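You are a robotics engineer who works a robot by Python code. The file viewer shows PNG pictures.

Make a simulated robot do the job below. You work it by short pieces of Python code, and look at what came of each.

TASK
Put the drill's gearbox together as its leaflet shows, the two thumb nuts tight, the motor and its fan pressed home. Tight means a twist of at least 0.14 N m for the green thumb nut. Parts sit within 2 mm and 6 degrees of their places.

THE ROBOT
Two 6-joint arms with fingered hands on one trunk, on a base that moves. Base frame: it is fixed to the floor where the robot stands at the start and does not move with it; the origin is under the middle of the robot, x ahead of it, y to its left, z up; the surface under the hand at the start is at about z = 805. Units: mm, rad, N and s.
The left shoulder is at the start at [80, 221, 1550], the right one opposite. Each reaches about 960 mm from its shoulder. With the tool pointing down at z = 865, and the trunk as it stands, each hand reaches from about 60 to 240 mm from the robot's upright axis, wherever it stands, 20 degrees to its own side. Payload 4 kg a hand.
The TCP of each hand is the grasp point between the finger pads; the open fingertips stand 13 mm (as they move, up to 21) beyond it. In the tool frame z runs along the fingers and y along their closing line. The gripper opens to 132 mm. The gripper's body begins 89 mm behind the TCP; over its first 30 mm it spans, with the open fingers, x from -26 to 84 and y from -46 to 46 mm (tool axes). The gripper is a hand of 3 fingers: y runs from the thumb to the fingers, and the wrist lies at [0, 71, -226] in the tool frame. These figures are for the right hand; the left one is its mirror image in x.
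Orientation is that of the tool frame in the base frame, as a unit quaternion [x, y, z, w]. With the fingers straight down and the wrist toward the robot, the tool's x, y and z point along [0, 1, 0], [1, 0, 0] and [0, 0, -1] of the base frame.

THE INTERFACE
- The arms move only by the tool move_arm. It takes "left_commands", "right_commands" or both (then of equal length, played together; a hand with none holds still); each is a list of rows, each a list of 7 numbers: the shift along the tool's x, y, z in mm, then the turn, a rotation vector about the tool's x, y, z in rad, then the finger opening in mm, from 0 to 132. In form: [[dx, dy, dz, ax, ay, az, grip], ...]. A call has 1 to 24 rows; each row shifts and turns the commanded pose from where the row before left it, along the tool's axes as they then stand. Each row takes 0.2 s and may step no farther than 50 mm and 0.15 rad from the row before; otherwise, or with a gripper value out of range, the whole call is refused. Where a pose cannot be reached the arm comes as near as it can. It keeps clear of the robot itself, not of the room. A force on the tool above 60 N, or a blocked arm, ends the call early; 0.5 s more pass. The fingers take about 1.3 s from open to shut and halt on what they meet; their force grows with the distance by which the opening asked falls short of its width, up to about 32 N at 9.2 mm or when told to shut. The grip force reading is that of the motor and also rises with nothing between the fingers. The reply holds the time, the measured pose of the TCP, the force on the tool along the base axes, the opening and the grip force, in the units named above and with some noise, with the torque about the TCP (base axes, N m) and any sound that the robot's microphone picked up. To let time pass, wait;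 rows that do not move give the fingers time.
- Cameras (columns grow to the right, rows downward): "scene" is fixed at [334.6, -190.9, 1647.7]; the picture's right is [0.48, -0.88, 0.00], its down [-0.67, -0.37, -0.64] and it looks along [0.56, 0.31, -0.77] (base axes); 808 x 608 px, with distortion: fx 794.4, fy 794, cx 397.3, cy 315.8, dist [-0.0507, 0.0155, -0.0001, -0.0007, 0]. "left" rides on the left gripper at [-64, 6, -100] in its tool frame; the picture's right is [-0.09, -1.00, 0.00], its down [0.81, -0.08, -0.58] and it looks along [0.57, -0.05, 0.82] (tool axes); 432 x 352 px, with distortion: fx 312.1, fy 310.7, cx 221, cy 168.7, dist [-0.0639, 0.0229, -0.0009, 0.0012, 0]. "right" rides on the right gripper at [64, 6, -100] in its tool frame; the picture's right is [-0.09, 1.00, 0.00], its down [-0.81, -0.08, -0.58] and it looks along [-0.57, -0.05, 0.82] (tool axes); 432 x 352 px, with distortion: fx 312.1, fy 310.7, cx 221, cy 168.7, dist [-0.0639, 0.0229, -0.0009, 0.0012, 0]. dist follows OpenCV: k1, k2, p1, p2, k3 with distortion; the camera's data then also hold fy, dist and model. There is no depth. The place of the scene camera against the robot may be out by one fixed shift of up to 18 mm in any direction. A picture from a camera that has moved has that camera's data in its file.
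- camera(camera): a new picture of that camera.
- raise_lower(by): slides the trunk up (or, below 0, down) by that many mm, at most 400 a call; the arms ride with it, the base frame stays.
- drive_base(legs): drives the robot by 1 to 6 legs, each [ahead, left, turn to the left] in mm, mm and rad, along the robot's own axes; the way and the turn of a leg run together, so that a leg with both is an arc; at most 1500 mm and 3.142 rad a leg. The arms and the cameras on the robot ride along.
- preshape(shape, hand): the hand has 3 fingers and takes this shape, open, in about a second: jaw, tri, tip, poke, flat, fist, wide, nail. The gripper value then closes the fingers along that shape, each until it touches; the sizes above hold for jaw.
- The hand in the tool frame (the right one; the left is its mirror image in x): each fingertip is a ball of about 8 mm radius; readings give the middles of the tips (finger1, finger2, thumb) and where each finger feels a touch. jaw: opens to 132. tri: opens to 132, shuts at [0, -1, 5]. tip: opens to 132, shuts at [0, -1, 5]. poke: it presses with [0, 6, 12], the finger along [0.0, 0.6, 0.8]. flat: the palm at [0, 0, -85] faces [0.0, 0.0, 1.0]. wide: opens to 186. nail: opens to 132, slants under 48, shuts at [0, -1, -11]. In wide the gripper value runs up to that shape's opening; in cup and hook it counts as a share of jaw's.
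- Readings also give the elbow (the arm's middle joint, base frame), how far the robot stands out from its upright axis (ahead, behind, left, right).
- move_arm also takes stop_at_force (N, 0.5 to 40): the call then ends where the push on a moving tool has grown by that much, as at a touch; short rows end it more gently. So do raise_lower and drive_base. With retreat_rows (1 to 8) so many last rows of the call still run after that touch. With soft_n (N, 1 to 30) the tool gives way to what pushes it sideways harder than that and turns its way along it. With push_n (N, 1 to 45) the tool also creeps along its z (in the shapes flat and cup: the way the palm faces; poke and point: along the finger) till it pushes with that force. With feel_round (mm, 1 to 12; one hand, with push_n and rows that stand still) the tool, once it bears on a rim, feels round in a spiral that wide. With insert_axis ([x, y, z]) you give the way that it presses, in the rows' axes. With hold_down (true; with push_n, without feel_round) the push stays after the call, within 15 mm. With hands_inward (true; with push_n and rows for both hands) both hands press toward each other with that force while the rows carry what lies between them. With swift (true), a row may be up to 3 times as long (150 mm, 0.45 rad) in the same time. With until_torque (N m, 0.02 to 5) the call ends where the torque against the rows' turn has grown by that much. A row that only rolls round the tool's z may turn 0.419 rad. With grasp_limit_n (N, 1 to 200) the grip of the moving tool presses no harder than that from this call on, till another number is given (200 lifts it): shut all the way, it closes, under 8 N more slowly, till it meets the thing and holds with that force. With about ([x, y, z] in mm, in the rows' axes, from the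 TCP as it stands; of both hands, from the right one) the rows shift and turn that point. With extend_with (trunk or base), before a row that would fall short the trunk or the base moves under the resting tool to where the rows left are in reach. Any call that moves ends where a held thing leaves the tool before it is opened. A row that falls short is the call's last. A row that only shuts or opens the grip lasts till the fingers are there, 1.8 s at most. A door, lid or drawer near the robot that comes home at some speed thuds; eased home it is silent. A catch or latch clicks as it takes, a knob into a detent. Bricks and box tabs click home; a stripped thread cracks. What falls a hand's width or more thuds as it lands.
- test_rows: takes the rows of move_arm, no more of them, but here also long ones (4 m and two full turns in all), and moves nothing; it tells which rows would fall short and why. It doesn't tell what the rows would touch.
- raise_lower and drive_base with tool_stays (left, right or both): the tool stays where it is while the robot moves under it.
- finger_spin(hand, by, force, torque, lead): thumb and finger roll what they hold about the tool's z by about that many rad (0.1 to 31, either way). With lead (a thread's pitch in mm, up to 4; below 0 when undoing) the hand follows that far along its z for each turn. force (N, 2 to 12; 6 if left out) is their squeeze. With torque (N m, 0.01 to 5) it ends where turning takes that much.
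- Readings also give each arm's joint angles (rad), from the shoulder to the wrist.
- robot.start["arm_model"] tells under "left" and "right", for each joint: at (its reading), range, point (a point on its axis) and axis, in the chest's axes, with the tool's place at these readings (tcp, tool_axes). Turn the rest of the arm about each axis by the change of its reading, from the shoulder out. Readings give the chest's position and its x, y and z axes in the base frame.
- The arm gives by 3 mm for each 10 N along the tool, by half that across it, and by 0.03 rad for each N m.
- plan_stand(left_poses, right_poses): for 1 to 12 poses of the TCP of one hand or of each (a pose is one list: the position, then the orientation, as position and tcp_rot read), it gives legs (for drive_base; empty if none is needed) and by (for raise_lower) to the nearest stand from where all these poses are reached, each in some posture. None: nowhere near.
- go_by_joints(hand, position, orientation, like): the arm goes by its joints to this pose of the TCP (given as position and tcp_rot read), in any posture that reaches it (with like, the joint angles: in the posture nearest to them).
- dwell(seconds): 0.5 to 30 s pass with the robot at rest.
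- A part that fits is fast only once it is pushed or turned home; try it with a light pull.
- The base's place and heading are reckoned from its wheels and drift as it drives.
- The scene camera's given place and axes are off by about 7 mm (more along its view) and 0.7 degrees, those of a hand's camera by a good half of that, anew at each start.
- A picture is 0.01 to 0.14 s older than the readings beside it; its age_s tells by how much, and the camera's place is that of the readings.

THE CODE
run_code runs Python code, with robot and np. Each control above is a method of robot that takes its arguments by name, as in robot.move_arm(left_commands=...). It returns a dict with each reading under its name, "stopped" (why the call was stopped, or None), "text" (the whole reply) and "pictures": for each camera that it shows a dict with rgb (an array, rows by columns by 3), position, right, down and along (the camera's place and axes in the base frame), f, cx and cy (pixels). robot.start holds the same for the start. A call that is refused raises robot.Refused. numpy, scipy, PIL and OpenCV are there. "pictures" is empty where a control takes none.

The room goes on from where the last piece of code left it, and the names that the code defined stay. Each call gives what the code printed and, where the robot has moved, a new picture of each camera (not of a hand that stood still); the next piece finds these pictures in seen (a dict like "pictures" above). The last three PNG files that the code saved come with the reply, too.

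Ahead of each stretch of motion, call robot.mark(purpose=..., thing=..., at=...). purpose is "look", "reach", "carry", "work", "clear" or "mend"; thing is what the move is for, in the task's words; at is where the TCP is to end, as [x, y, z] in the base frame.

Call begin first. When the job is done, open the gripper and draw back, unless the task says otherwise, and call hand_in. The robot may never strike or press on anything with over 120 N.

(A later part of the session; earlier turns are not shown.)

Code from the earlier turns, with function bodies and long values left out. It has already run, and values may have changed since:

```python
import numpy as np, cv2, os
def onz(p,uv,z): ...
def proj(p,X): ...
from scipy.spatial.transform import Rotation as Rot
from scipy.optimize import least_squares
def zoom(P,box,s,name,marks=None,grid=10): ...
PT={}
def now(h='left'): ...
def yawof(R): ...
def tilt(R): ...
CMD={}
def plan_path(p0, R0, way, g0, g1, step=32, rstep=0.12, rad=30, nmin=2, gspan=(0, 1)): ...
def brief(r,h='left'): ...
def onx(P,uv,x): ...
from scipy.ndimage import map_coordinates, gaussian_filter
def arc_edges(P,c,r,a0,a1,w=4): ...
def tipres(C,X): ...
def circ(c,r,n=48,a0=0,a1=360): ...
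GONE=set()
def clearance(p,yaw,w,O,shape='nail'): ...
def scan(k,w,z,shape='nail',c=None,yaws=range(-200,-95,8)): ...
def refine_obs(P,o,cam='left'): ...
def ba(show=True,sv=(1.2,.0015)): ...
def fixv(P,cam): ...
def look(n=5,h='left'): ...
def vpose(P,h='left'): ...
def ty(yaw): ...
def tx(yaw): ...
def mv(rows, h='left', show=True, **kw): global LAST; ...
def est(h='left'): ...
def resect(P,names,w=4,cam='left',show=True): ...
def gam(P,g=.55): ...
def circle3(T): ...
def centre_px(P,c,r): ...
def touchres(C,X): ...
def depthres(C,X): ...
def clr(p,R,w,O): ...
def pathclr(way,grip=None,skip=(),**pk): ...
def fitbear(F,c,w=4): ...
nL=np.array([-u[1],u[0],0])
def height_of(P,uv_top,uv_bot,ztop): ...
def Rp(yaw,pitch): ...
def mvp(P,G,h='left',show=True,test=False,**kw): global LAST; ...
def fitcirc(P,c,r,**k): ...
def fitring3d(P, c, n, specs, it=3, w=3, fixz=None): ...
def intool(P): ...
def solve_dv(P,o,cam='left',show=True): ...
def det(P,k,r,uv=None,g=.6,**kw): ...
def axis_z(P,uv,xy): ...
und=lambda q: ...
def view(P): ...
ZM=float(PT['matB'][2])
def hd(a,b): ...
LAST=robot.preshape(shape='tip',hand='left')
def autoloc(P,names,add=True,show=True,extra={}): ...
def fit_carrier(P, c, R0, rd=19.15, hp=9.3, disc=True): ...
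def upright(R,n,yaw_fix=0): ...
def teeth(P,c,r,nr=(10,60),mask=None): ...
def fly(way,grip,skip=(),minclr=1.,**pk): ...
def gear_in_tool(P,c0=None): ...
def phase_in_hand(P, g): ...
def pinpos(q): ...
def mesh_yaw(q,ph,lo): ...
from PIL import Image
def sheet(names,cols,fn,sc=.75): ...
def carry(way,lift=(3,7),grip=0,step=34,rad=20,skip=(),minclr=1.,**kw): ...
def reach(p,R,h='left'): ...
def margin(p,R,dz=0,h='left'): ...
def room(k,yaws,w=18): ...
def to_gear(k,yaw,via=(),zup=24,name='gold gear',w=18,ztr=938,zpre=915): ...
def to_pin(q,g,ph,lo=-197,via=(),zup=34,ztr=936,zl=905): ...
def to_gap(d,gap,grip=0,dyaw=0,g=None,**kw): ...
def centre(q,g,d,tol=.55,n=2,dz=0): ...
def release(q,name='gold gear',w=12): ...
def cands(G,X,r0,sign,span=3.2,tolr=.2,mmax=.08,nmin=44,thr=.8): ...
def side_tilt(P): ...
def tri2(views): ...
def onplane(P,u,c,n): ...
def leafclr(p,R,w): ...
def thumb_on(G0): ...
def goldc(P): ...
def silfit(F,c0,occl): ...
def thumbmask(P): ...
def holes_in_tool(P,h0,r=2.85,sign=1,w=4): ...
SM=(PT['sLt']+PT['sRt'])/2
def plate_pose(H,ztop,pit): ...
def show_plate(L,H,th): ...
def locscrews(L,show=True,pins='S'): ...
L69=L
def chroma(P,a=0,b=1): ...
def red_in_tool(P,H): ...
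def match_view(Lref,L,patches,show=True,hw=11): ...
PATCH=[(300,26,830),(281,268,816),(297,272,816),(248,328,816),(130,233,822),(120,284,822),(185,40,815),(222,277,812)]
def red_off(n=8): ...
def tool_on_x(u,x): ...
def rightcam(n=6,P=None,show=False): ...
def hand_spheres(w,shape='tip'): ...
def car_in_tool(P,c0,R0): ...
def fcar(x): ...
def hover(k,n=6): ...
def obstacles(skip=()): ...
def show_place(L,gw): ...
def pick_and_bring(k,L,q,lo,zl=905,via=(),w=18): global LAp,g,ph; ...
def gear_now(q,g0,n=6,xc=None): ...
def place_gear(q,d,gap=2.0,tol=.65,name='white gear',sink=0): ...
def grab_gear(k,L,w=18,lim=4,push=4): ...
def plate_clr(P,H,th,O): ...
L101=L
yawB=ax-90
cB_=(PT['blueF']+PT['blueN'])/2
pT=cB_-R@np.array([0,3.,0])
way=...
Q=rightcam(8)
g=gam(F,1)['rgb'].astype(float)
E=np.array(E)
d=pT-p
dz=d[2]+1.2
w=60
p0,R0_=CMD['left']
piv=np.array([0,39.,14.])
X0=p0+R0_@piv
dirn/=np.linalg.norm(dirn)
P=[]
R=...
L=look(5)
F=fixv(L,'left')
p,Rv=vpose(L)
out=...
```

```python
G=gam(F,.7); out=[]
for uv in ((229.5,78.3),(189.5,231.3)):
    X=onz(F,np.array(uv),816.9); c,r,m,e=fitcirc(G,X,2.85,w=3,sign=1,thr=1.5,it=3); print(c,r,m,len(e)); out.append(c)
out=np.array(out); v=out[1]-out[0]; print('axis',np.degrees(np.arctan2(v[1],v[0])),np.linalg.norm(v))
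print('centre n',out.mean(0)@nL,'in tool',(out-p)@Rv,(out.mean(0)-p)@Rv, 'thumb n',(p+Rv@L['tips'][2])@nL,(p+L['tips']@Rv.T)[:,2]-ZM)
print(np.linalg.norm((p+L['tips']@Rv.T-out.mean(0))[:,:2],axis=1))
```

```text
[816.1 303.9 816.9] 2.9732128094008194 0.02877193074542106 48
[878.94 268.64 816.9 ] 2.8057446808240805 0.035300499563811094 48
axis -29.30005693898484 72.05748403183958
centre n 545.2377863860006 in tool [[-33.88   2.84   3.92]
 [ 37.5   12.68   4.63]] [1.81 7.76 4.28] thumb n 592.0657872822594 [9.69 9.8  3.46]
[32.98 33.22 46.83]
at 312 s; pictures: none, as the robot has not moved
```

```python
p0,R0_=CMD['left']; piv=np.array([0,36.,14.]); X0=p0+R0_@piv; R=Rp(yawB,-6.4); pg=X0-R@piv+R[:,0]*1.0
robot.mark(purpose='reach',thing='blue plate',at=[float(x) for x in pg])
mvp([((p0+pg)/2,Rp(yawB,-5.7)),(pg,R),(pg,R),(pg,R),(pg,R)],[55,51,51,0,0],push_n=5,grasp_limit_n=4)
L=look(5); L105=L; F=fixv(L,'left'); p,Rv=vpose(L); G=gam(F,.7); o2=[]
for X in out+dirn*6:
    best=None
    for d in (0,-1.5,1.5,-3,3):
        c,r,m,e=fitcirc(G,X+dirn*d,2.85,w=4,sign=1,thr=1.5,it=3); sc=m+abs(r-2.85)*.3+(48-len(e))*.004
        if best is None or sc<best[0]: best=(sc,c,r,m)
    print(best); o2.append(best[1])
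o2=np.array(o2); HB=(o2-p)@Rv; print('centre n',o2.mean(0)@nL,'HB',HB,'tips h',(p+L['tips']@Rv.T)[:,2]-ZM)
```

```text
t 313.4 stop: None | F [-1.6, -0.8, 4.0] T [-0.17, 0.05, 0.01] w 46.7 ff 3.8
   left_mean force: [-0.75, -1.34, 4.87]
   left_fingertips: [[-11.2, 32.9, 4.5], [12.2, 33.4, 5.2], [0.5, -29.9, 3.7]]
   left_touch: [[-10.9, 30.3, 11.8], [11.5, 30.7, 11.0], [-0.4, -22.9, 4.6]]
   est [851.28 295.   820.2 ] moved [ 2.47  0.51 -0.25] cmd [851.28 295.   820.2 ] yaw -111.12 tilt [-2.4  -5.84]
(np.float64(0.6014068666253108), array([818.57, 309.45, 816.9 ]), np.float64(1.1504564379059437), 0.08754379799709389)
(np.float64(0.049124551123206704), array([882.95, 272.74, 816.9 ]), np.float64(2.79913153336558), 0.033864011132880734)
centre n 550.8513073521295 HB [[-35.71  -2.05   3.18]
 [ 37.58   8.93   4.22]] tips h [9.89 9.2  3.75]
at 313 s; pictures: scene, left
```

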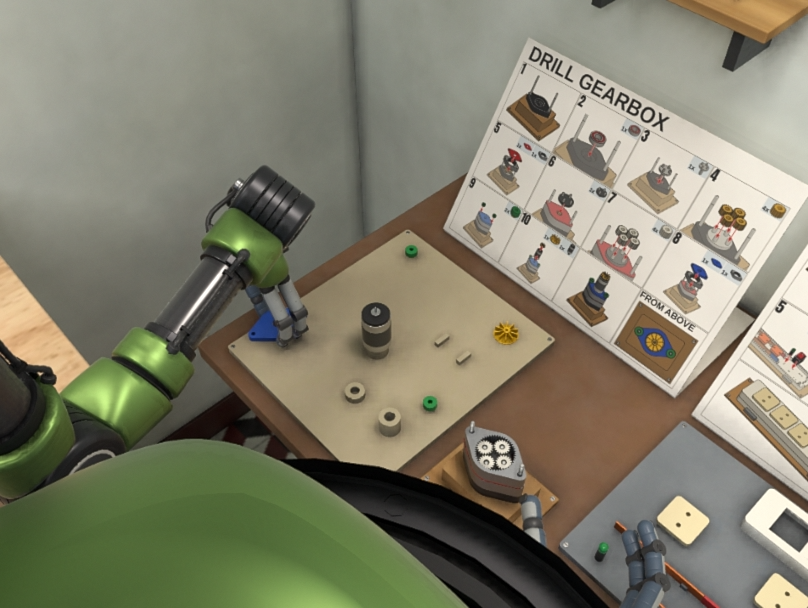

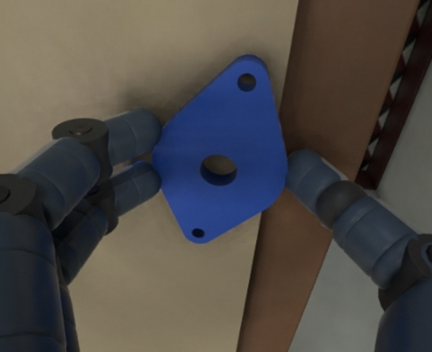

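```python
X=onz(F,np.array((246.5,82.5)),816.9); c,r,m,e=fitcirc(G,X,2.85,w=3,sign=1,thr=1.5,it=3); print(c,r,m); o2[0]=c; HB=(o2-p)@Rv; print(HB,np.linalg.norm(HB[1]-HB[0]))
CB0=HB.mean(0)
def blue_in_tool(P,H0,n0):
    # holes and the middle bore, on the plate's plane; returns pixel centres and a rigid fit
    T=gam(intool(P),.7); Rn=Rot.align_vectors([n0],[[0,0,1.]])[0].as_matrix()
    T2=dict(T); T2['position']=Rn.T@T['position']
    for k in ('right','down','along'): T2[k]=Rn.T@np.array(T[k])
    res=[]
    for h,r in ((H0[0],2.85),(H0[1],2.85),(H0.mean(0),7.)):
        best=None
        for dx in (0,-1.5,1.5):
            for dy in (0,-1.5,1.5):
                c,r_,m,e=fitcirc(T2,Rn.T@h+[dx,dy,0],r,w=4,sign=1,thr=1.2,it=3); sc=m+abs(r_-r)*.3+(48-len(e))*.004
                if best is None or sc<best[0]: best=(sc,Rn@c,r_,m,len(e))
        print('  ',np.round(best[1],2),np.round(best[2:],2),np.round(proj(T,best[1]),2)); res.append(best[1])
    print('   span',np.linalg.norm(res[1]-res[0]).round(2))
    return np.array(res[:2])
NB=Rv.T@np.array([0,0,-1.]); HB=blue_in_tool(L105,HB,NB)
robot.mark(purpose='carry',thing='blue plate',at=[768.,-61.,898.])
mv([((0,0,3),0),((0,0,6),0),((0,0,8),0)])
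L=look(5); L106=L; HB1=blue_in_tool(L,HB,NB)
```

```text
[820.87 309.14 816.9 ] 2.9707434744445123 0.001470010774907049
[[-33.45  -2.58   3.11]
 [ 37.58   8.93   4.22]] 71.96405787469673
   [-33.45  -2.58   3.11] [ 2.97  0.01 48.  ] [246.25  82.23]
   [37.57  8.94  4.22] [ 2.8   0.02 48.  ] [197.67 232.68]
   [2.08 3.18 3.67] [ 7.11  0.05 48.  ] [217.78 170.35]
   span 71.96
t 314.6 stop: None | F [-0.2, 0.0, -0.8] T [0.02, 0.03, 0.0] w 46.3 ff 3.9
   left_fingertips: [[-11.9, 32.0, 4.8], [11.8, 32.5, 5.0], [0.0, -30.3, 4.2]]
   left_touch: [[-10.3, 25.4, 6.1], [10.0, 26.9, 7.2], [-0.6, -22.8, 4.1]]
   est [850.33 294.52 835.25] moved [-0.95 -0.48 15.05] cmd [851.28 295.   837.2 ] yaw -111.10
   [-32.98  -3.29   3.03] [ 2.96  0.02 48.  ] [248.27  83.97]
   [36.45  8.36  4.16] [ 2.73  0.   48.  ] [199.08 231.13]
   [2.13 2.56 3.6 ] [ 7.03  0.04 48.  ] [219.38 170.68]
   span 70.41
at 315 s; pictures: scene, left
```

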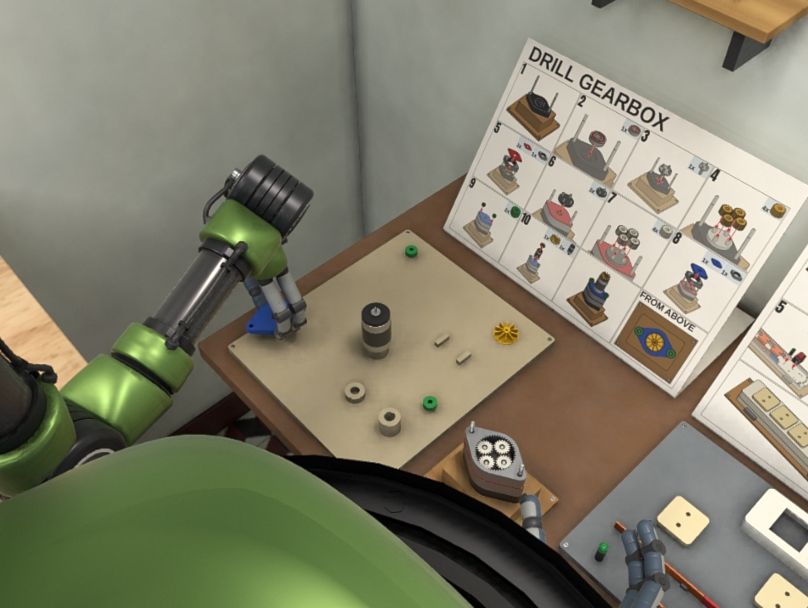

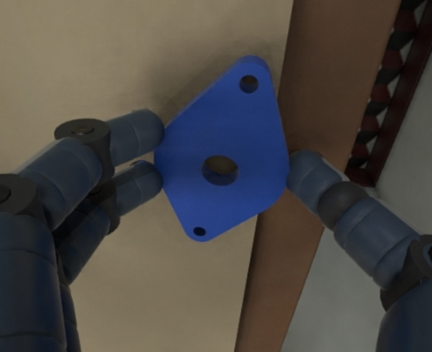

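```python
LAST=robot.dwell(seconds=0.5); brief(LAST)
L=look(5); L107=L; HB2=blue_in_tool(L,HB1,NB); print(robot.camera(camera='left')['clock'] if 'clock' in L['r'] else L['r'].keys())
```

```text
t 315.1 stop: None | F [0.2, -0.2, -0.4] T [0.04, 0.04, 0.01] w 46.3 ff 3.6
   left_mean force: [0.28, -0.02, -0.38]
   left_fingertips: [[-11.9, 32.0, 4.8], [11.8, 32.5, 5.0], [0.0, -30.3, 4.2]]
   left_touch: [[-9.8, 24.3, 6.6], [9.2, 26.4, 7.2], [-1.5, -22.5, 4.0]]
   [-32.99  -3.3    3.03] [ 2.97  0.01 48.  ] [248.3   83.94]
   [36.45  8.38  4.16] [ 2.73  0.01 48.  ] [199.05 231.12]
   [2.14 2.58 3.6 ] [ 7.03  0.05 48.  ] [219.34 170.7 ]
   span 70.42
dict_keys(['stopped', 'text', 'taken', 'pictures'])
at 315 s; pictures: scene
```

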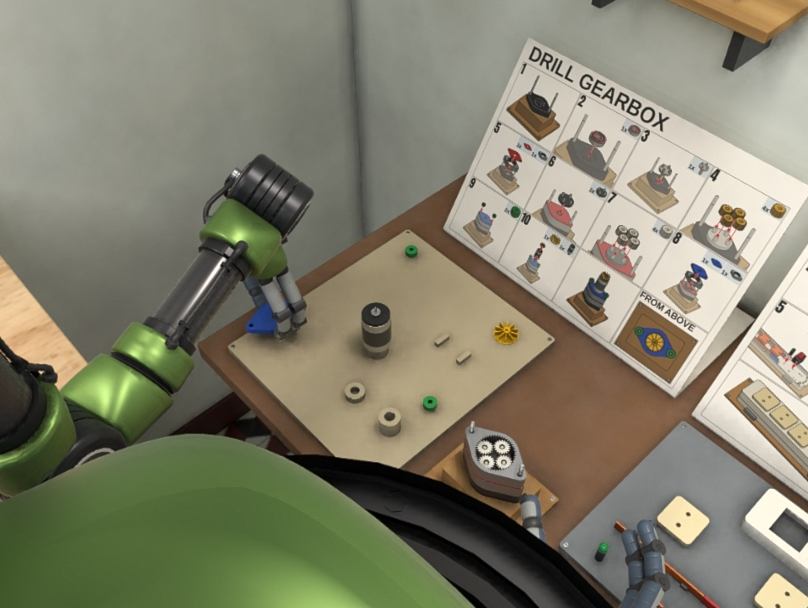

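```python
def plate_model():
    P_=[];N_=[]
    for cx,r in ((-36,2.9),(36,2.9),(0,7.1)):
        for a in np.radians(np.arange(0,360,15)): n=np.array([np.cos(a),np.sin(a),0]); P_.append(np.array([cx,0,0])+r*n); N_.append(n)
    al=np.arccos(18.6/36)
    for sx in (1,-1):
        for sy in (1,-1):
            n=np.array([sx*np.cos(al),sy*np.sin(al),0]); a=25.5*n; b=np.array([sx*36,0,0])+6.9*n
            for t in np.linspace(.05,1,10): P_.append(a*(1-t)+b*t); N_.append(n)
        for a in np.linspace(-al,al,9)[1:-1]: n=np.array([sx*np.cos(a),np.sin(a),0]); P_.append(np.array([sx*36,0,0])+6.9*n); N_.append(n)
    return np.array(P_),np.array(N_)
PM,PN=plate_model()
def edge_off(P,X,Nn,w=2.5):
    T=intool(P); g=gaussian_filter(P['rgb'].astype(float),(.6,.6,0)); u=proj(T,X); d=proj(T,X+Nn*.2)-u; d/=np.linalg.norm(d,axis=1)[:,None]
    s=np.arange(-w,w+.01,.25); uv=u[:,None]+s[None,:,None]*d[:,None]
    v=np.stack([map_coordinates(g[...,k],[uv[...,1],uv[...,0]],order=3,mode='nearest') for k in range(3)],-1); gr=np.linalg.norm(np.gradient(v,axis=1),axis=2)
    i=np.clip(gr.argmax(1),1,len(s)-2); j=np.arange(len(X)); a,b,c=gr[j,i-1],gr[j,i],gr[j,i+1]; o=s[i]+.25*np.clip(.5*(a-c)/(a-2*b+c-1e-9),-1,1)
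    return u+o[:,None]*d,d,o,b*4
def frame_of(H,n):
    x=(H[1]-H[0])/np.linalg.norm(H[1]-H[0]); z=n-x*(n@x); z/=np.linalg.norm(z); return H.mean(0),np.c_[x,np.cross(z,x),z]
c0_,Rb0=frame_of(HB,NB); _,_,bias,st0=edge_off(L105,c0_+PM@Rb0.T,PN@Rb0.T); okm=(np.abs(bias)<1.2)&(st0>5); print(okm.sum(),len(okm))
def blue_pose(P,c,Rb):
    for it,w in enumerate((4,3,2,2)):
        e,d,o,st=edge_off(P,c+PM@Rb.T,PN@Rb.T,w); m=okm&(st>3.5); T=intool(P)
        def f(q):
            R=Rot.from_rotvec(q[3:]).as_matrix()@Rb; return (((e-proj(T,c+q[:3]+PM@R.T))*d).sum(1)-bias)[m]
        s=least_squares(f,np.zeros(6),loss='cauchy',f_scale=.25); c=c+s.x[:3]; Rb=Rot.from_rotvec(s.x[3:]).as_matrix()@Rb
    print('c',c,'rot vs pick (tool axes, deg)',np.degrees(Rot.from_matrix(Rb@Rb0.T).as_rotvec()),'med res',np.median(np.abs(s.fun)).round(2),m.sum())
    return c,Rb
for P in (L105,L106,L107): cb,Rb_=blue_pose(P,c0_,Rb0)
print(c0_, cb+np.array([[-36,0,0],[36,0,0]])@Rb_.T)
for t,r in zip(L107['tips'],(7.8,7.8,8.7)): print('tip in plate frame',Rb_.T@(t-cb))
```

```text
111 126
c [2.06 3.18 3.67] rot vs pick (tool axes, deg) [0. 0. 0.] med res 0.0 111
c [2.13 2.6  3.63] rot vs pick (tool axes, deg) [ 0.5  -1.68  0.06] med res 0.07 111
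c [2.17 2.6  3.69] rot vs pick (tool axes, deg) [ 0.55 -1.63  0.08] med res 0.08 111
[2.06 3.18 3.67] [[-33.33  -3.2    2.07]
 [ 37.66   8.4    5.31]]
tip in plate frame [-9.08 31.25 -2.05]
tip in plate frame [14.37 27.85 -2.52]
tip in plate frame [ -7.41 -31.81   4.5 ]
at 315 s; pictures: none, as the robot has not moved
```

```python
HB=cb+np.array([[-36,0,0],[36,0,0]])@Rb_.T
xs=PT['sRt']-PT['sLt']; xs[2]=0; xs/=np.linalg.norm(xs); zs_=np.array([0,0,-1.]); RPW=np.c_[xs,np.cross(zs_,xs),zs_]
RT=RPW@Rb_.T; pE=np.r_[SM[:2],907.4+7.4+14]-RT@cb+[1,0,3]; print(pE,yawof(RT),tilt(RT),margin(pE,RT))
p0,R0_=CMD['left']; rv=Rot.from_matrix(RT@R0_.T).as_rotvec(); Ri=lambda t:Rot.from_rotvec(rv*t).as_matrix()@R0_
way=[(np.array([838,268,895.]),Ri(.05)),(np.array([795,130,940.]),Ri(.5)),(np.r_[pE[:2]+[4,28],939],Ri(.95)),(pE,RT)]
P,_=plan_path(p0,R0_,way,0,0,step=30,rad=35); O=obstacles(('blue',))
print(len(P),min(plate_clr(P,HB,7.4,O)),min(clr(p,R,46,O) for p,R in P),[margin(p,R) for p,R in P[::3]])
assert min(plate_clr(P,HB,7.4,O))[0]>10
mvp(P,0,test=True)
L=look(6); L108=L
o=match_view(L69,L,PATCH)
cb,Rb_=blue_pose(L,cb,Rb_); HB=cb+np.array([[-36,0,0],[36,0,0]])@Rb_.T
W=show_plate(L,HB,7.4)
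```

```text
[770.64 -59.69 935.09] -189.3389591804229 [-7.01 -0.36] 0.41
17 (17.1, 'stud') (26.6, 'stud') [0.4, 0.28, 0.26, 0.27, 0.34, 0.4]
t 318.9 stop: None | F [-0.5, 0.4, 1.0] T [-0.01, 0.0, 0.0] w 46.5 ff 3.8
   left_fingertips: [[-11.9, 32.0, 4.8], [11.8, 32.5, 5.0], [0.0, -30.3, 4.2]]
   left_touch: [[-10.0, 25.2, 5.5], [8.4, 25.9, 7.2], [-1.5, -22.7, 3.7]]
   est [769.15 -60.67 932.53] moved [ -80.77 -355.39   96.98] cmd [770.64 -59.69 935.09] yaw -189.19 tilt [-6.78 -0.23]
  patch 0 0.947 [-0.67  0.05]
  patch 1 0.998 [0.27 0.28]
  patch 2 0.998 [0.27 0.21]
  patch 3 0.998 [0.53 0.41]
  patch 4 0.634 [1.15 0.52]
  patch 5 0.963 [1.03 0.15]
  patch 6 0.968 [-0.51 -5.3 ]
  patch 7 0.991 [0.45 0.26]
loc ['_m1', '_m2', '_m3', '_m5', '_m7'] dv-prior [-0.3   0.66  0.35] [ 0.02  0.02 -0.03] res 0.36 tcp [768.85 -60.01 932.88]
c [2.22 2.52 3.92] rot vs pick (tool axes, deg) [ 0.74 -2.    0.03] med res 0.14 111
holes minus studs [[-0.77, -0.28, 22.33], [-0.7, -0.48, 21.55]]
at 319 s; pictures: scene, left, a.png, b.png
```

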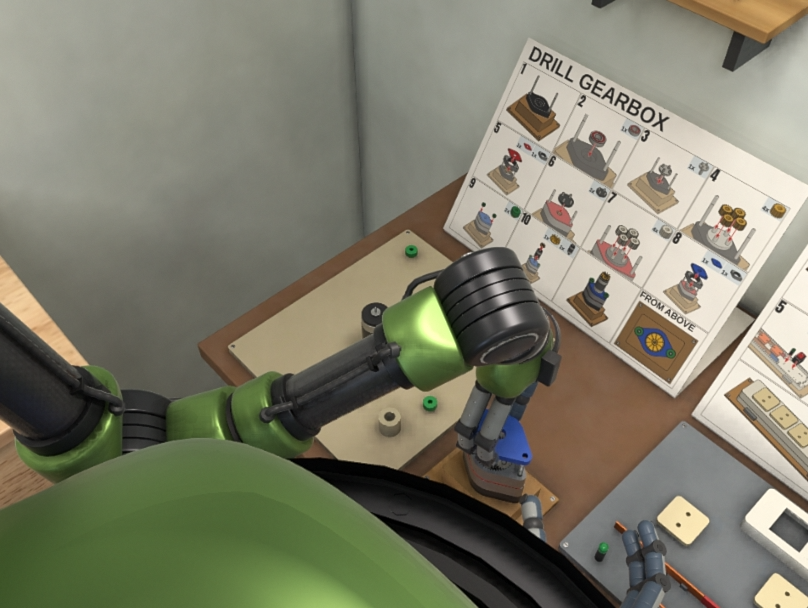

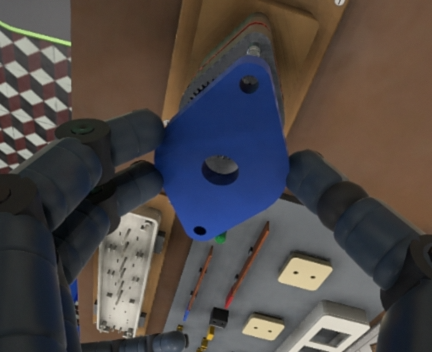

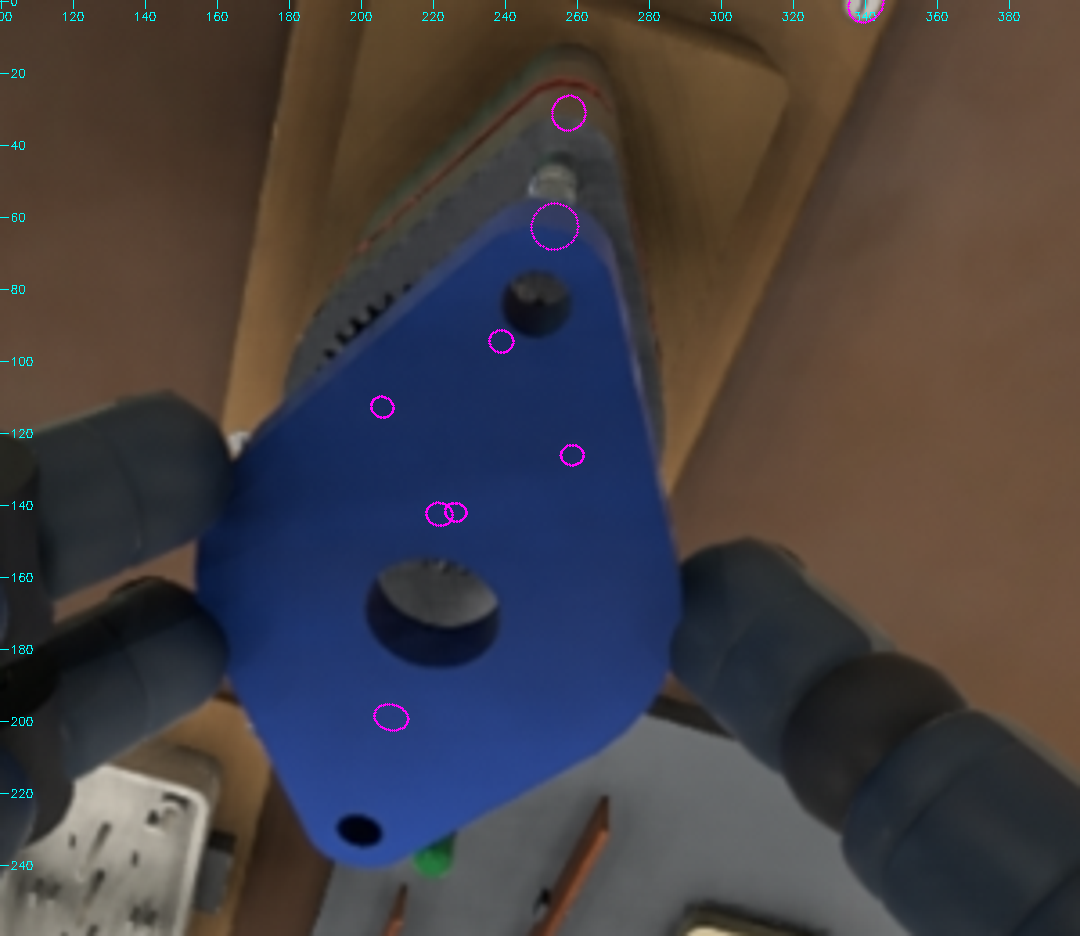

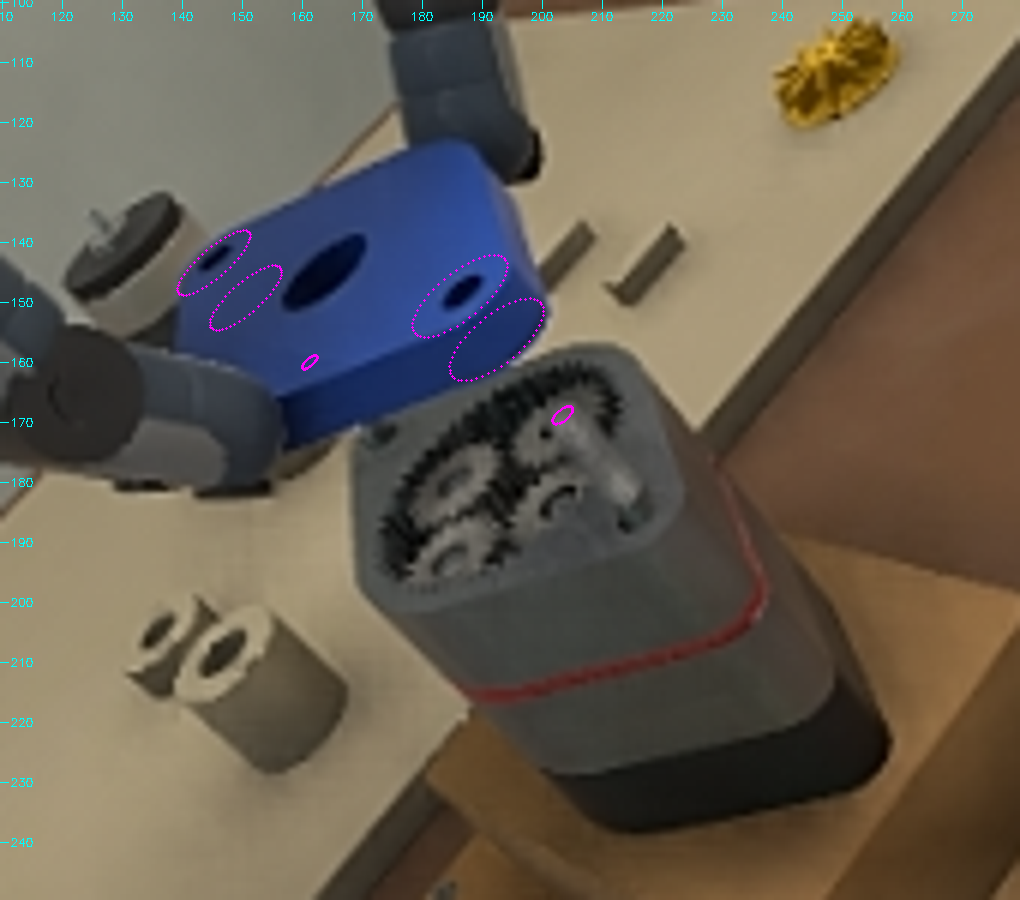

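```python
mv([((.4,.15,-3.5),0),((.2,.1,-5),0),((0,0,-3),0),((0,0,-.5),0),((0,0,0),0)])
L=look(6); L109=L
o=match_view(L69,L,PATCH,show=False)
cb,Rb_=blue_pose(L,cb,Rb_); HB=cb+np.array([[-36,0,0],[36,0,0]])@Rb_.T
W=show_plate(L,HB,7.4)
```

```text
t 320.0 stop: None | F [0.5, -0.6, -0.7] T [0.02, -0.01, 0.02] w 46.5 ff 4.0
   left_fingertips: [[-11.9, 32.0, 4.8], [11.8, 32.5, 5.0], [0.0, -30.3, 4.2]]
   left_touch: [[-10.7, 25.0, 5.9], [9.4, 26.5, 7.8], [-1.2, -22.6, 4.1]]
   est [772.01 -60.75 921.22] moved [  2.86  -0.08 -11.31] cmd [771.24 -59.44 923.09] yaw -189.33
c [2.12 2.52 3.74] rot vs pick (tool axes, deg) [ 0.64 -2.2  -0.01] med res 0.11 111
holes minus studs [[1.49, -0.19, 10.84], [1.45, -0.35, 10.03]]
at 320 s; pictures: scene, left, a.png, b.png
```

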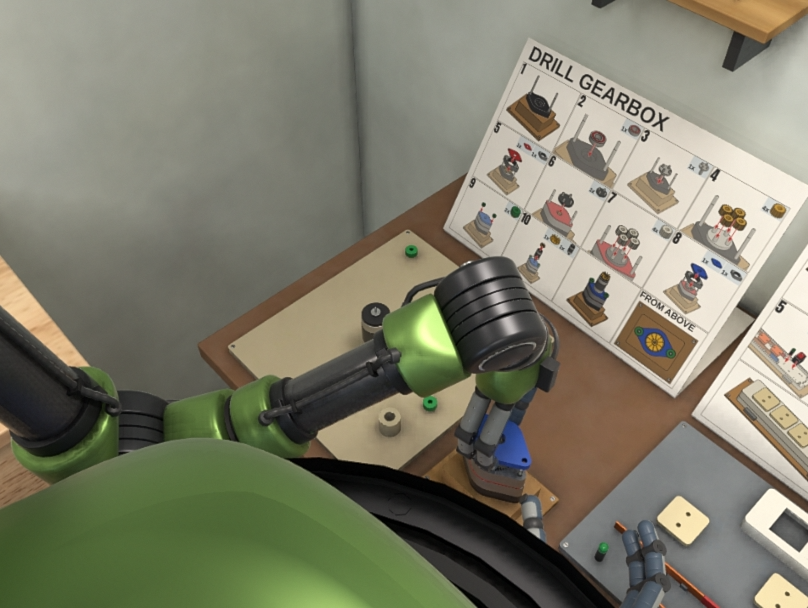

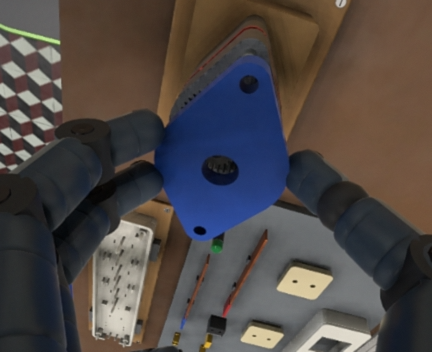

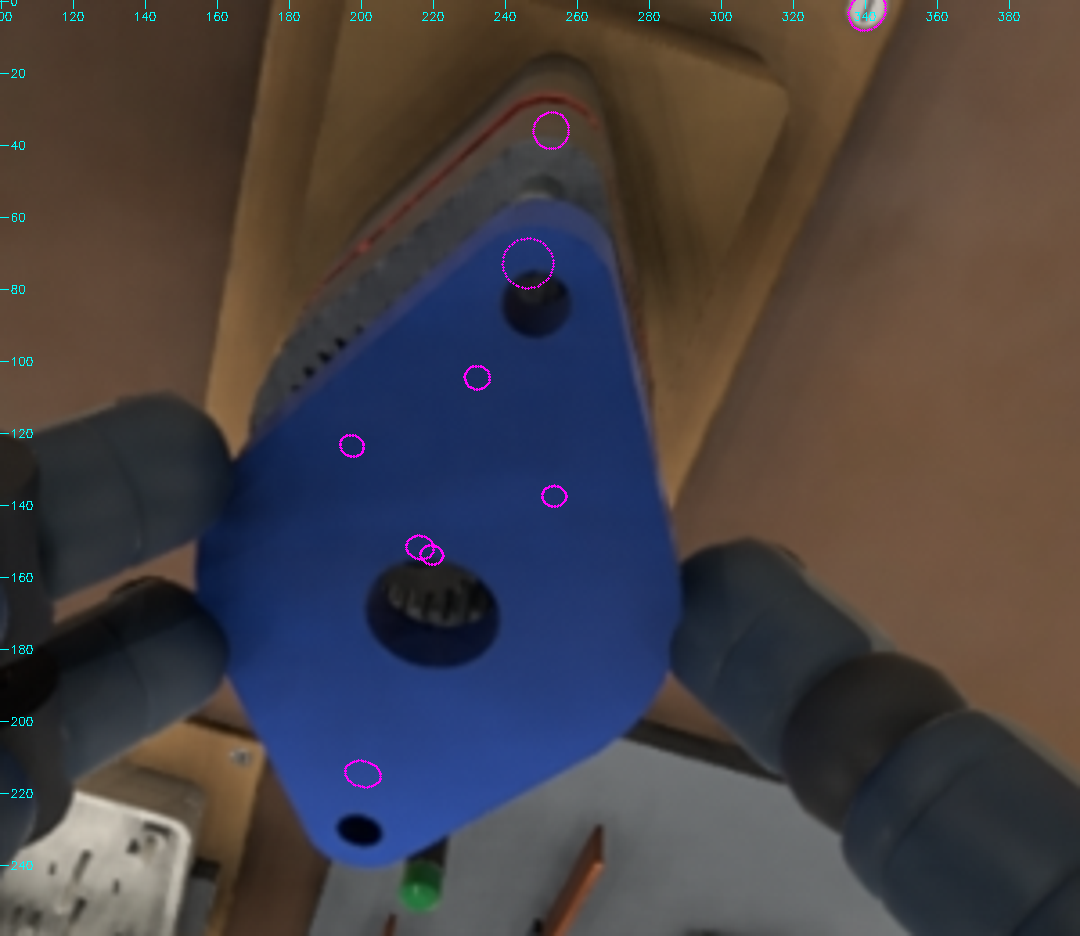

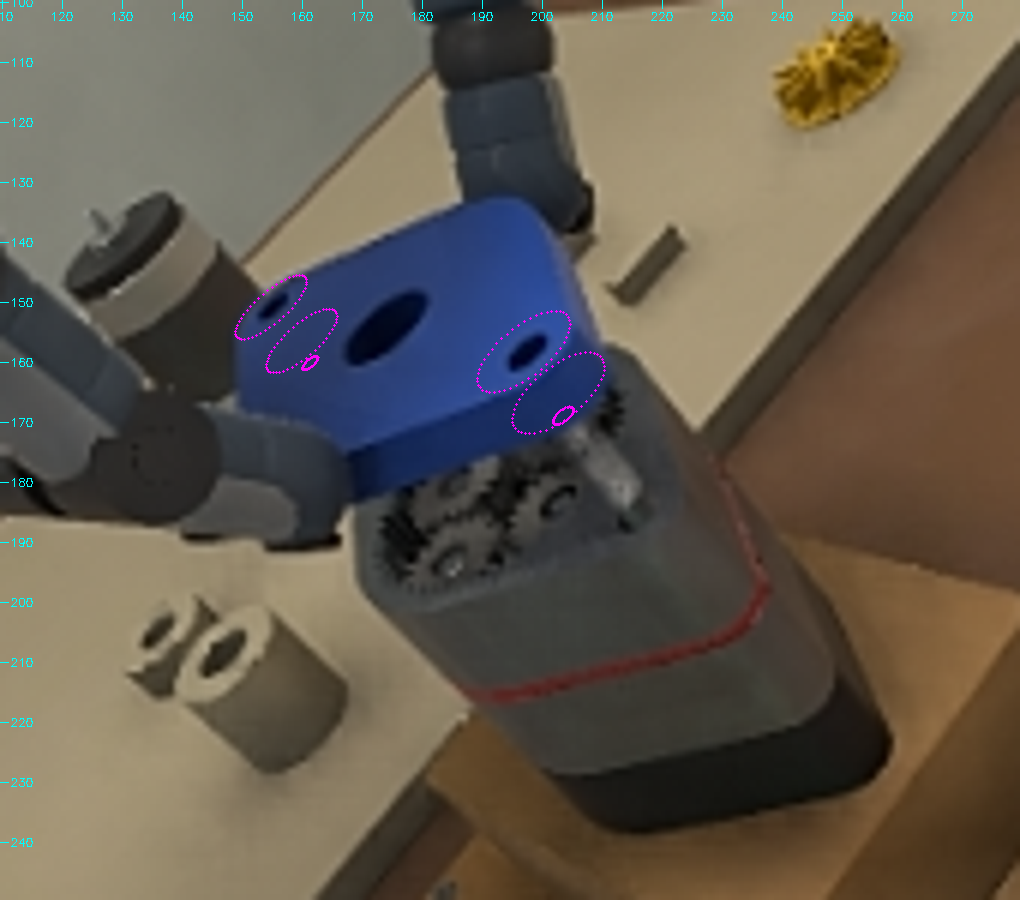

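```python
mv([((-1.2,.2,-1.2),0),((0,0,0),0)])
L=look(6); L110=L
o=match_view(L69,L,PATCH,show=False)
cb,Rb_=blue_pose(L,cb,Rb_); HB=cb+np.array([[-36,0,0],[36,0,0]])@Rb_.T
p,Rv=vpose(L); W=p+HB@Rv.T; print(np.round(W-np.array([PT['sLt'],PT['sRt']]),2))
```

```text
t 320.6 stop: None | F [-0.1, 1.0, -0.4] T [-0.01, 0.0, 0.01] w 46.5 ff 3.5
   left_fingertips: [[-11.9, 32.0, 4.8], [11.8, 32.5, 5.0], [0.0, -30.3, 4.2]]
   left_touch: [[-10.5, 25.7, 6.5], [9.1, 26.4, 6.6], [-0.6, -23.4, 3.8]]
   est [770.09 -60.84 918.83] moved [-1.92 -0.1  -2.39] cmd [770.04 -59.24 921.89] yaw -189.23
c [2.13 2.52 3.73] rot vs pick (tool axes, deg) [ 0.52 -2.22  0.  ] med res 0.14 111
[[-0.51 -0.37  9.26]
 [-0.46 -0.56  8.31]]
at 321 s; pictures: scene
```

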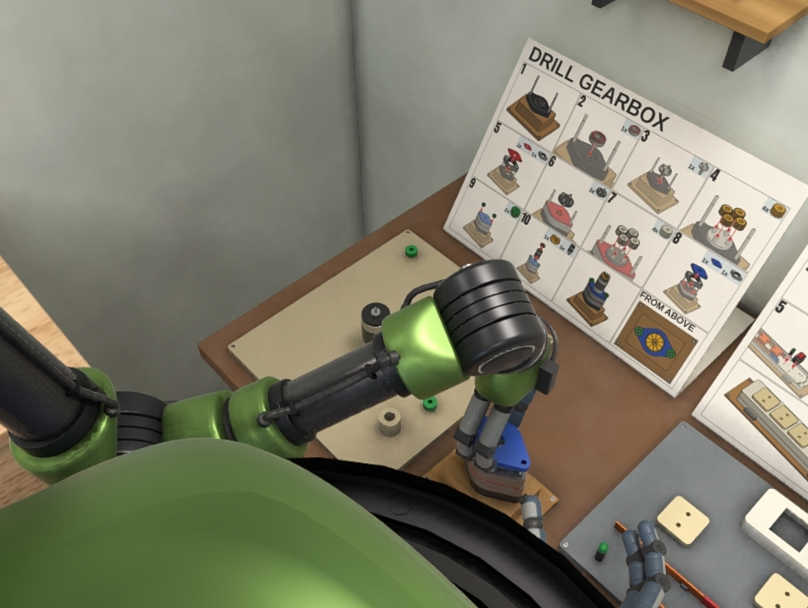

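```python
r=mv([((0.15,.35,-1.2),0),((0,0,-1.8),0),((0,0,-3),0),((0,0,-4),0),((0,0,-4),0),((0,0,-3),0),((0,0,-2),0),((0,0,-1.2),0),((0,0,-1),0),((0,0,-1),0)],stop_at_force=3)
L=look(6); L111=L
o=match_view(L69,L,PATCH,show=False); F=fixv(L,'left'); Q=rightcam(8)
zoom(Q,(140,130,260,245),8,'/tmp/b.png',marks=[proj(Q,circ(np.r_[PT[k][:2],z],r)) for k in ('sLt','sRt') for z,r in ((895.9,6.9),(888.5,6.9))],grid=10)
zoom(F,(120,0,320,270),3.8,'/tmp/a.png',marks=[proj(F,circ(np.r_[PT[k][:2],z],r)) for k in ('sLt','sRt') for z,r in ((895.9,6.9),(907.4,2.4))],grid=20)
cb2,Rb2=blue_pose(L,cb,Rb_); p,Rv=vpose(L); print(p+(cb2+np.array([[-36,0,0],[36,0,0]])@Rb2.T)@Rv.T)
```

```text
t 322.9 stop: stopped in row 9 (left hand): the force on the tool changed by as much as was asked; the commanded pose now lies on the row's line, as far along as the tool got | F [0.8, -1.1, 2.5] T [0.1, 0.0, -0.02] w 42.0 ff 4.1
   left_fingertips: [[-11.8, 27.9, 4.3], [12.0, 27.6, 4.2], [-0.4, -28.1, 2.3]]
   stopped in row 9 (left hand): the force on the tool changed by as much as was asked; the commanded pose now lies on the row's line, as far along as the tool got
   est [771.04 -61.47 904.35] moved [  0.95  -0.62 -14.48] cmd [771.04 -61.47 904.35] yaw -189.52
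c [11.82  1.3  25.38] rot vs pick (tool axes, deg) [ 4.72 11.1   2.47] med res 0.88 106
[[ 776.32  -39.17  872.99]
 [ 751.73 -105.19  887.82]]
at 323 s; pictures: scene, left, b.png, a.png
```

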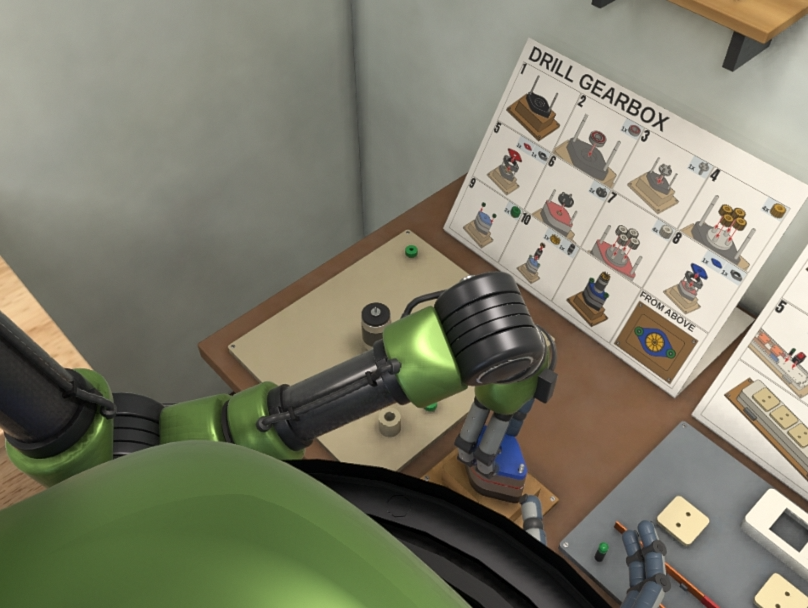

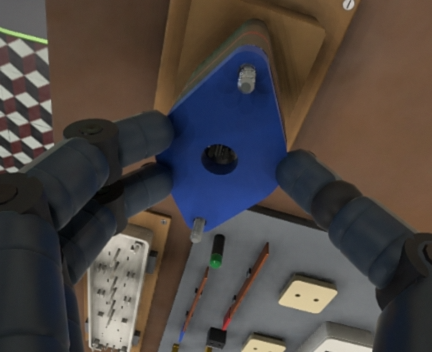

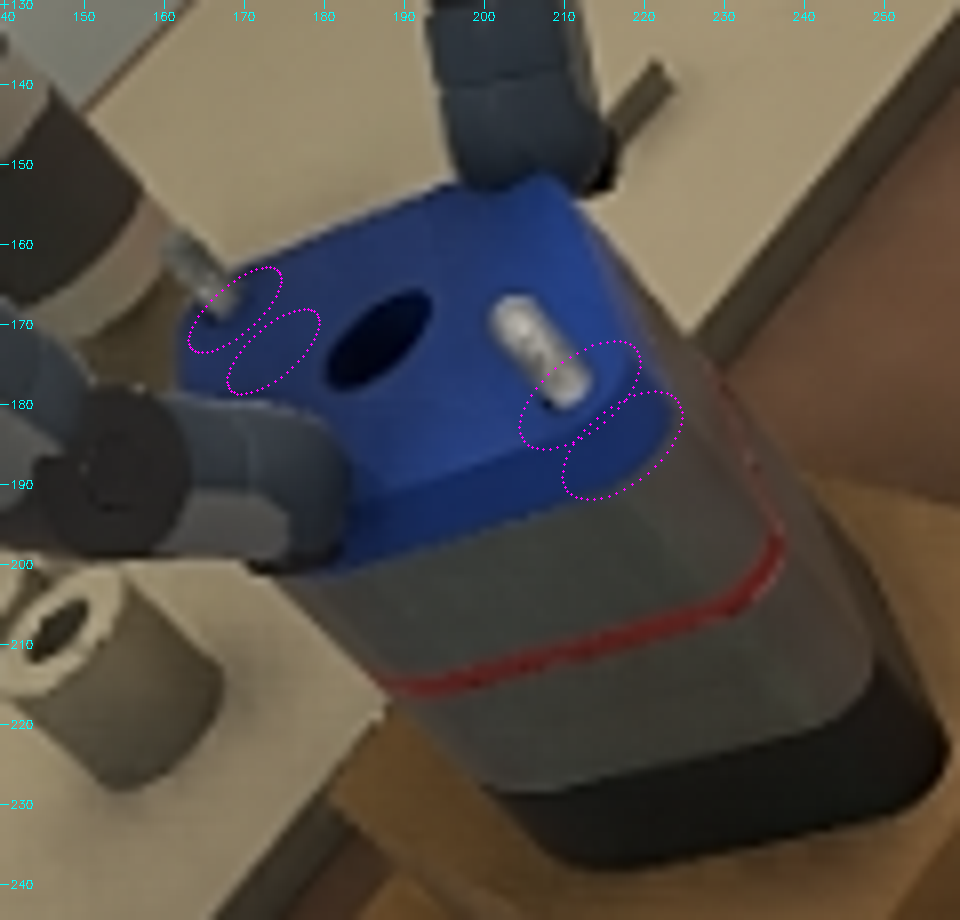

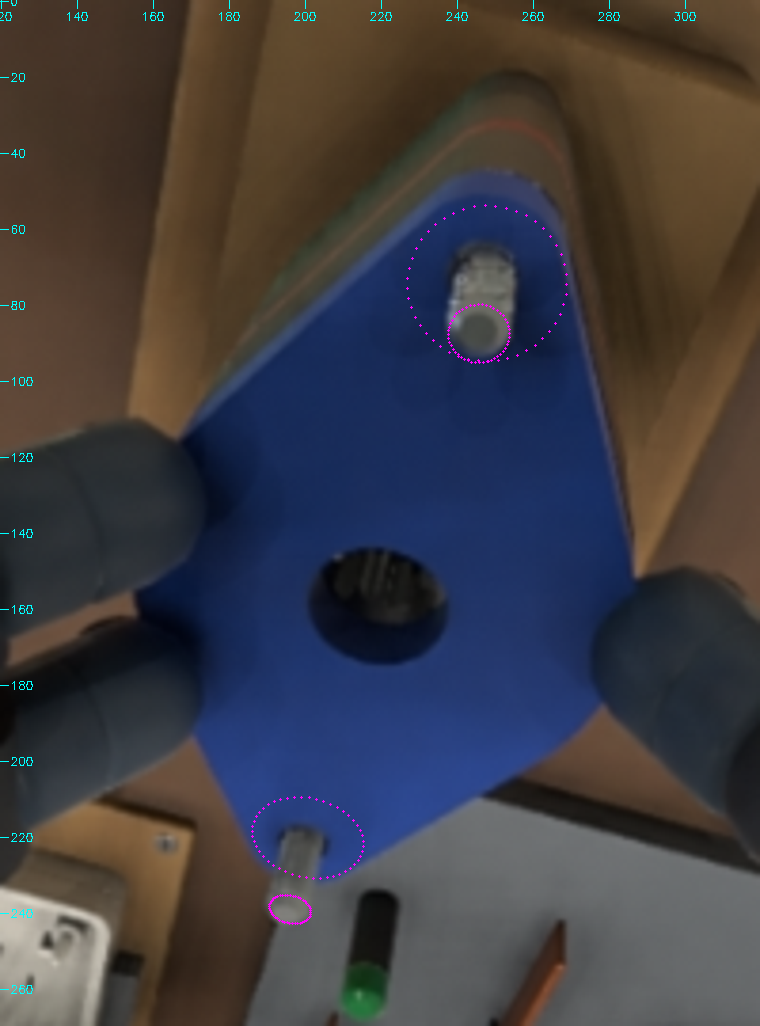

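```python
GONE.add('blue')
ims=[]; best=[]
for n in [k for k in list(globals()) if k[0]=='L' and k[1:].isdigit()]:
    P=globals()[n]
    if not isinstance(P,dict) or 'rgb' not in P: continue
    try: F=fixv(P,'left')
    except Exception: continue
    for k in ('nutA','nutB'):
        u=proj(F,PT[k]); d=PT[k]-F['position']
        if 25<u[0]<407 and 25<u[1]<327 and d@F['along']>0:
            x=P['rgb'][int(u[1])-12:int(u[1])+12,int(u[0])-12:int(u[0])+12].astype(float); gr=((x[...,1]-x[...,0])>25).mean()
            el=np.degrees(np.arcsin(-d[2]/np.linalg.norm(d)))
            if gr>.25: best.append((np.linalg.norm(d),el,n,k,u))
best.sort(key=lambda b:b[0]); print([(round(b[0]),round(b[1]),b[2],b[3]) for b in best[:30]])
sel=best[:4]+sorted(best[:40],key=lambda b:b[1])[:4]
tiles=[]
for d,el,n,k,u in sel:
    P=globals()[n]; u0,v0=int(u[0]),int(u[1]); F=fixv(P,'left')
    im=zoom(gam(F,.7),(u0-30,v0-30,u0+30,v0+30),5,None,marks=[proj(F,circ(PT[k],9,16)),proj(F,circ(np.r_[PT[k][:2],ZM],5,12))],grid=0); cv2.putText(im,'%s %s el%d'%(n,k,el),(4,14),0,.5,(0,255,255),1); tiles.append(im)
Image.fromarray(np.vstack([np.hstack(tiles[:4]),np.hstack(tiles[4:8])])).save('/tmp/a.png')
zoom(gam(fixv(L101,'left'),.8),(235,55,285,115),14,'/tmp/b.png',grid=10)
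```

```text
[(124, 70, 'L94', 'nutA'), (173, 38, 'L12', 'nutA'), (177, 43, 'L41', 'nutB'), (182, 41, 'L7', 'nutA'), (202, 58, 'L35', 'nutB'), (206, 29, 'L98', 'nutA'), (220, 34, 'L97', 'nutA'), (220, 57, 'L6', 'nutA'), (221, 57, 'L5', 'nutA'), (240, 30, 'L39', 'nutB'), (242, 27, 'L14', 'nutB'), (243, 31, 'L18', 'nutB'), (289, 49, 'L3', 'nutA'), (339, 50, 'L2', 'nutB'), (382, 43, 'L2', 'nutA')]
at 323 s; pictures: a.png, b.png
```

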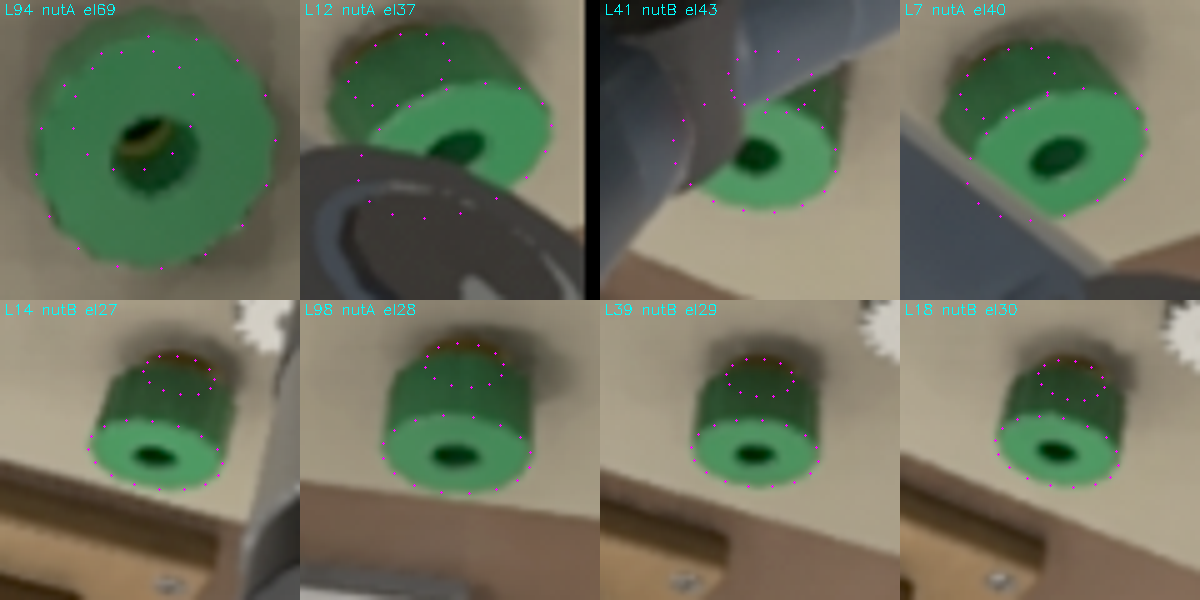

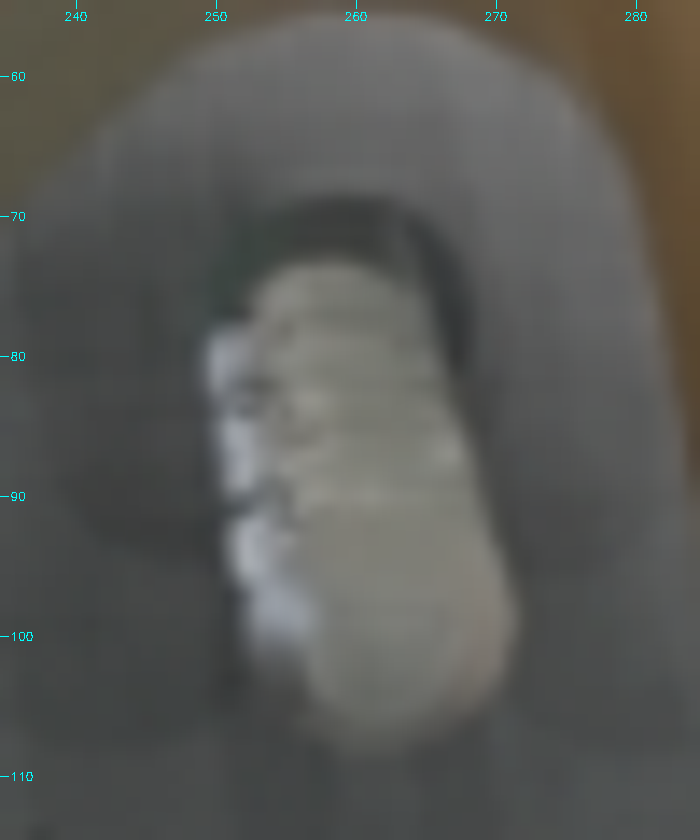

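```python
PGN=np.array([0.1,2.9,2.3])
for k,yaws in (('nutB',(-140,-150,-160,-170,-180)),('nutA',(-100,-110,-120,-130,-140,-150,-160))):
    O=obstacles((k,))
    for yaw in yaws:
        R=Rp(yaw,0); pT=PT[k]-R@PGN
        print(k,yaw,min(clr(pT+[0,0,z],R,20,O) for z in (0,5,10,20,30,50)),margin(pT,R),margin(pT+[0,0,80],R),leafclr(pT,R,20))
for k in ('sLt','sRt'):
    print(k,[(yaw,margin(PT[k]+[0,0,2],Rp(yaw,0)),margin(PT[k]+[0,0,30],Rp(yaw,0))) for yaw in (-120,-135,-150,-165,-180,-195,-210)])
print(LAST['left_joint angles'])
```

```text
nutB -140 (21.2, 'cupS') 0.43 0.26 (198.1, [0.0, -18.0, 4.0])
nutB -150 (16.5, 'cupS') 0.54 0.36 (195.5, [0.0, -18.0, 4.0])
nutB -160 (11.6, 'cupS') 0.64 0.45 (193.3, [0.0, -18.0, 4.0])
nutB -170 (7.2, 'cupS') 0.7 0.54 (189.6, [0.0, -48.0, -43.0])
nutB -180 (4.2, 'cupS') 0.51 0.42 (186.5, [0.0, -48.0, -43.0])
nutA -100 (85.4, 'motor') 0.52 0.31 (53.9, [12.0, 18.0, 5.0])
nutA -110 (92.0, 'motor') 0.59 0.4 (56.1, [12.0, 18.0, 5.0])
nutA -120 (99, '') 0.68 0.49 (58.6, [12.0, 18.0, 5.0])
nutA -130 (99, '') 0.77 0.58 (59.3, [0.0, -18.0, 4.0])
nutA -140 (99, '') 0.86 0.66 (56.4, [0.0, -18.0, 4.0])
nutA -150 (99, '') 0.7 0.59 (53.8, [0.0, -18.0, 4.0])
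nutA -160 (99, '') 0.49 0.4 (51.6, [0.0, -18.0, 4.0])
sLt [(-120, -0.08, -0.14), (-135, 0.07, 0.01), (-150, 0.22, 0.16), (-165, 0.36, 0.3), (-180, 0.5, 0.43), (-195, 0.37, 0.35), (-210, 0.1, 0.08)]
sRt [(-120, -0.13, -0.18), (-135, 0.02, -0.04), (-150, 0.16, 0.11), (-165, 0.31, 0.25), (-180, 0.45, 0.39), (-195, 0.51, 0.48), (-210, 0.25, 0.23)]
[-0.567, 0.119, 0.0, 1.874, -0.346, -1.517, -2.499]
at 323 s; pictures: none, as the robot has not moved
```

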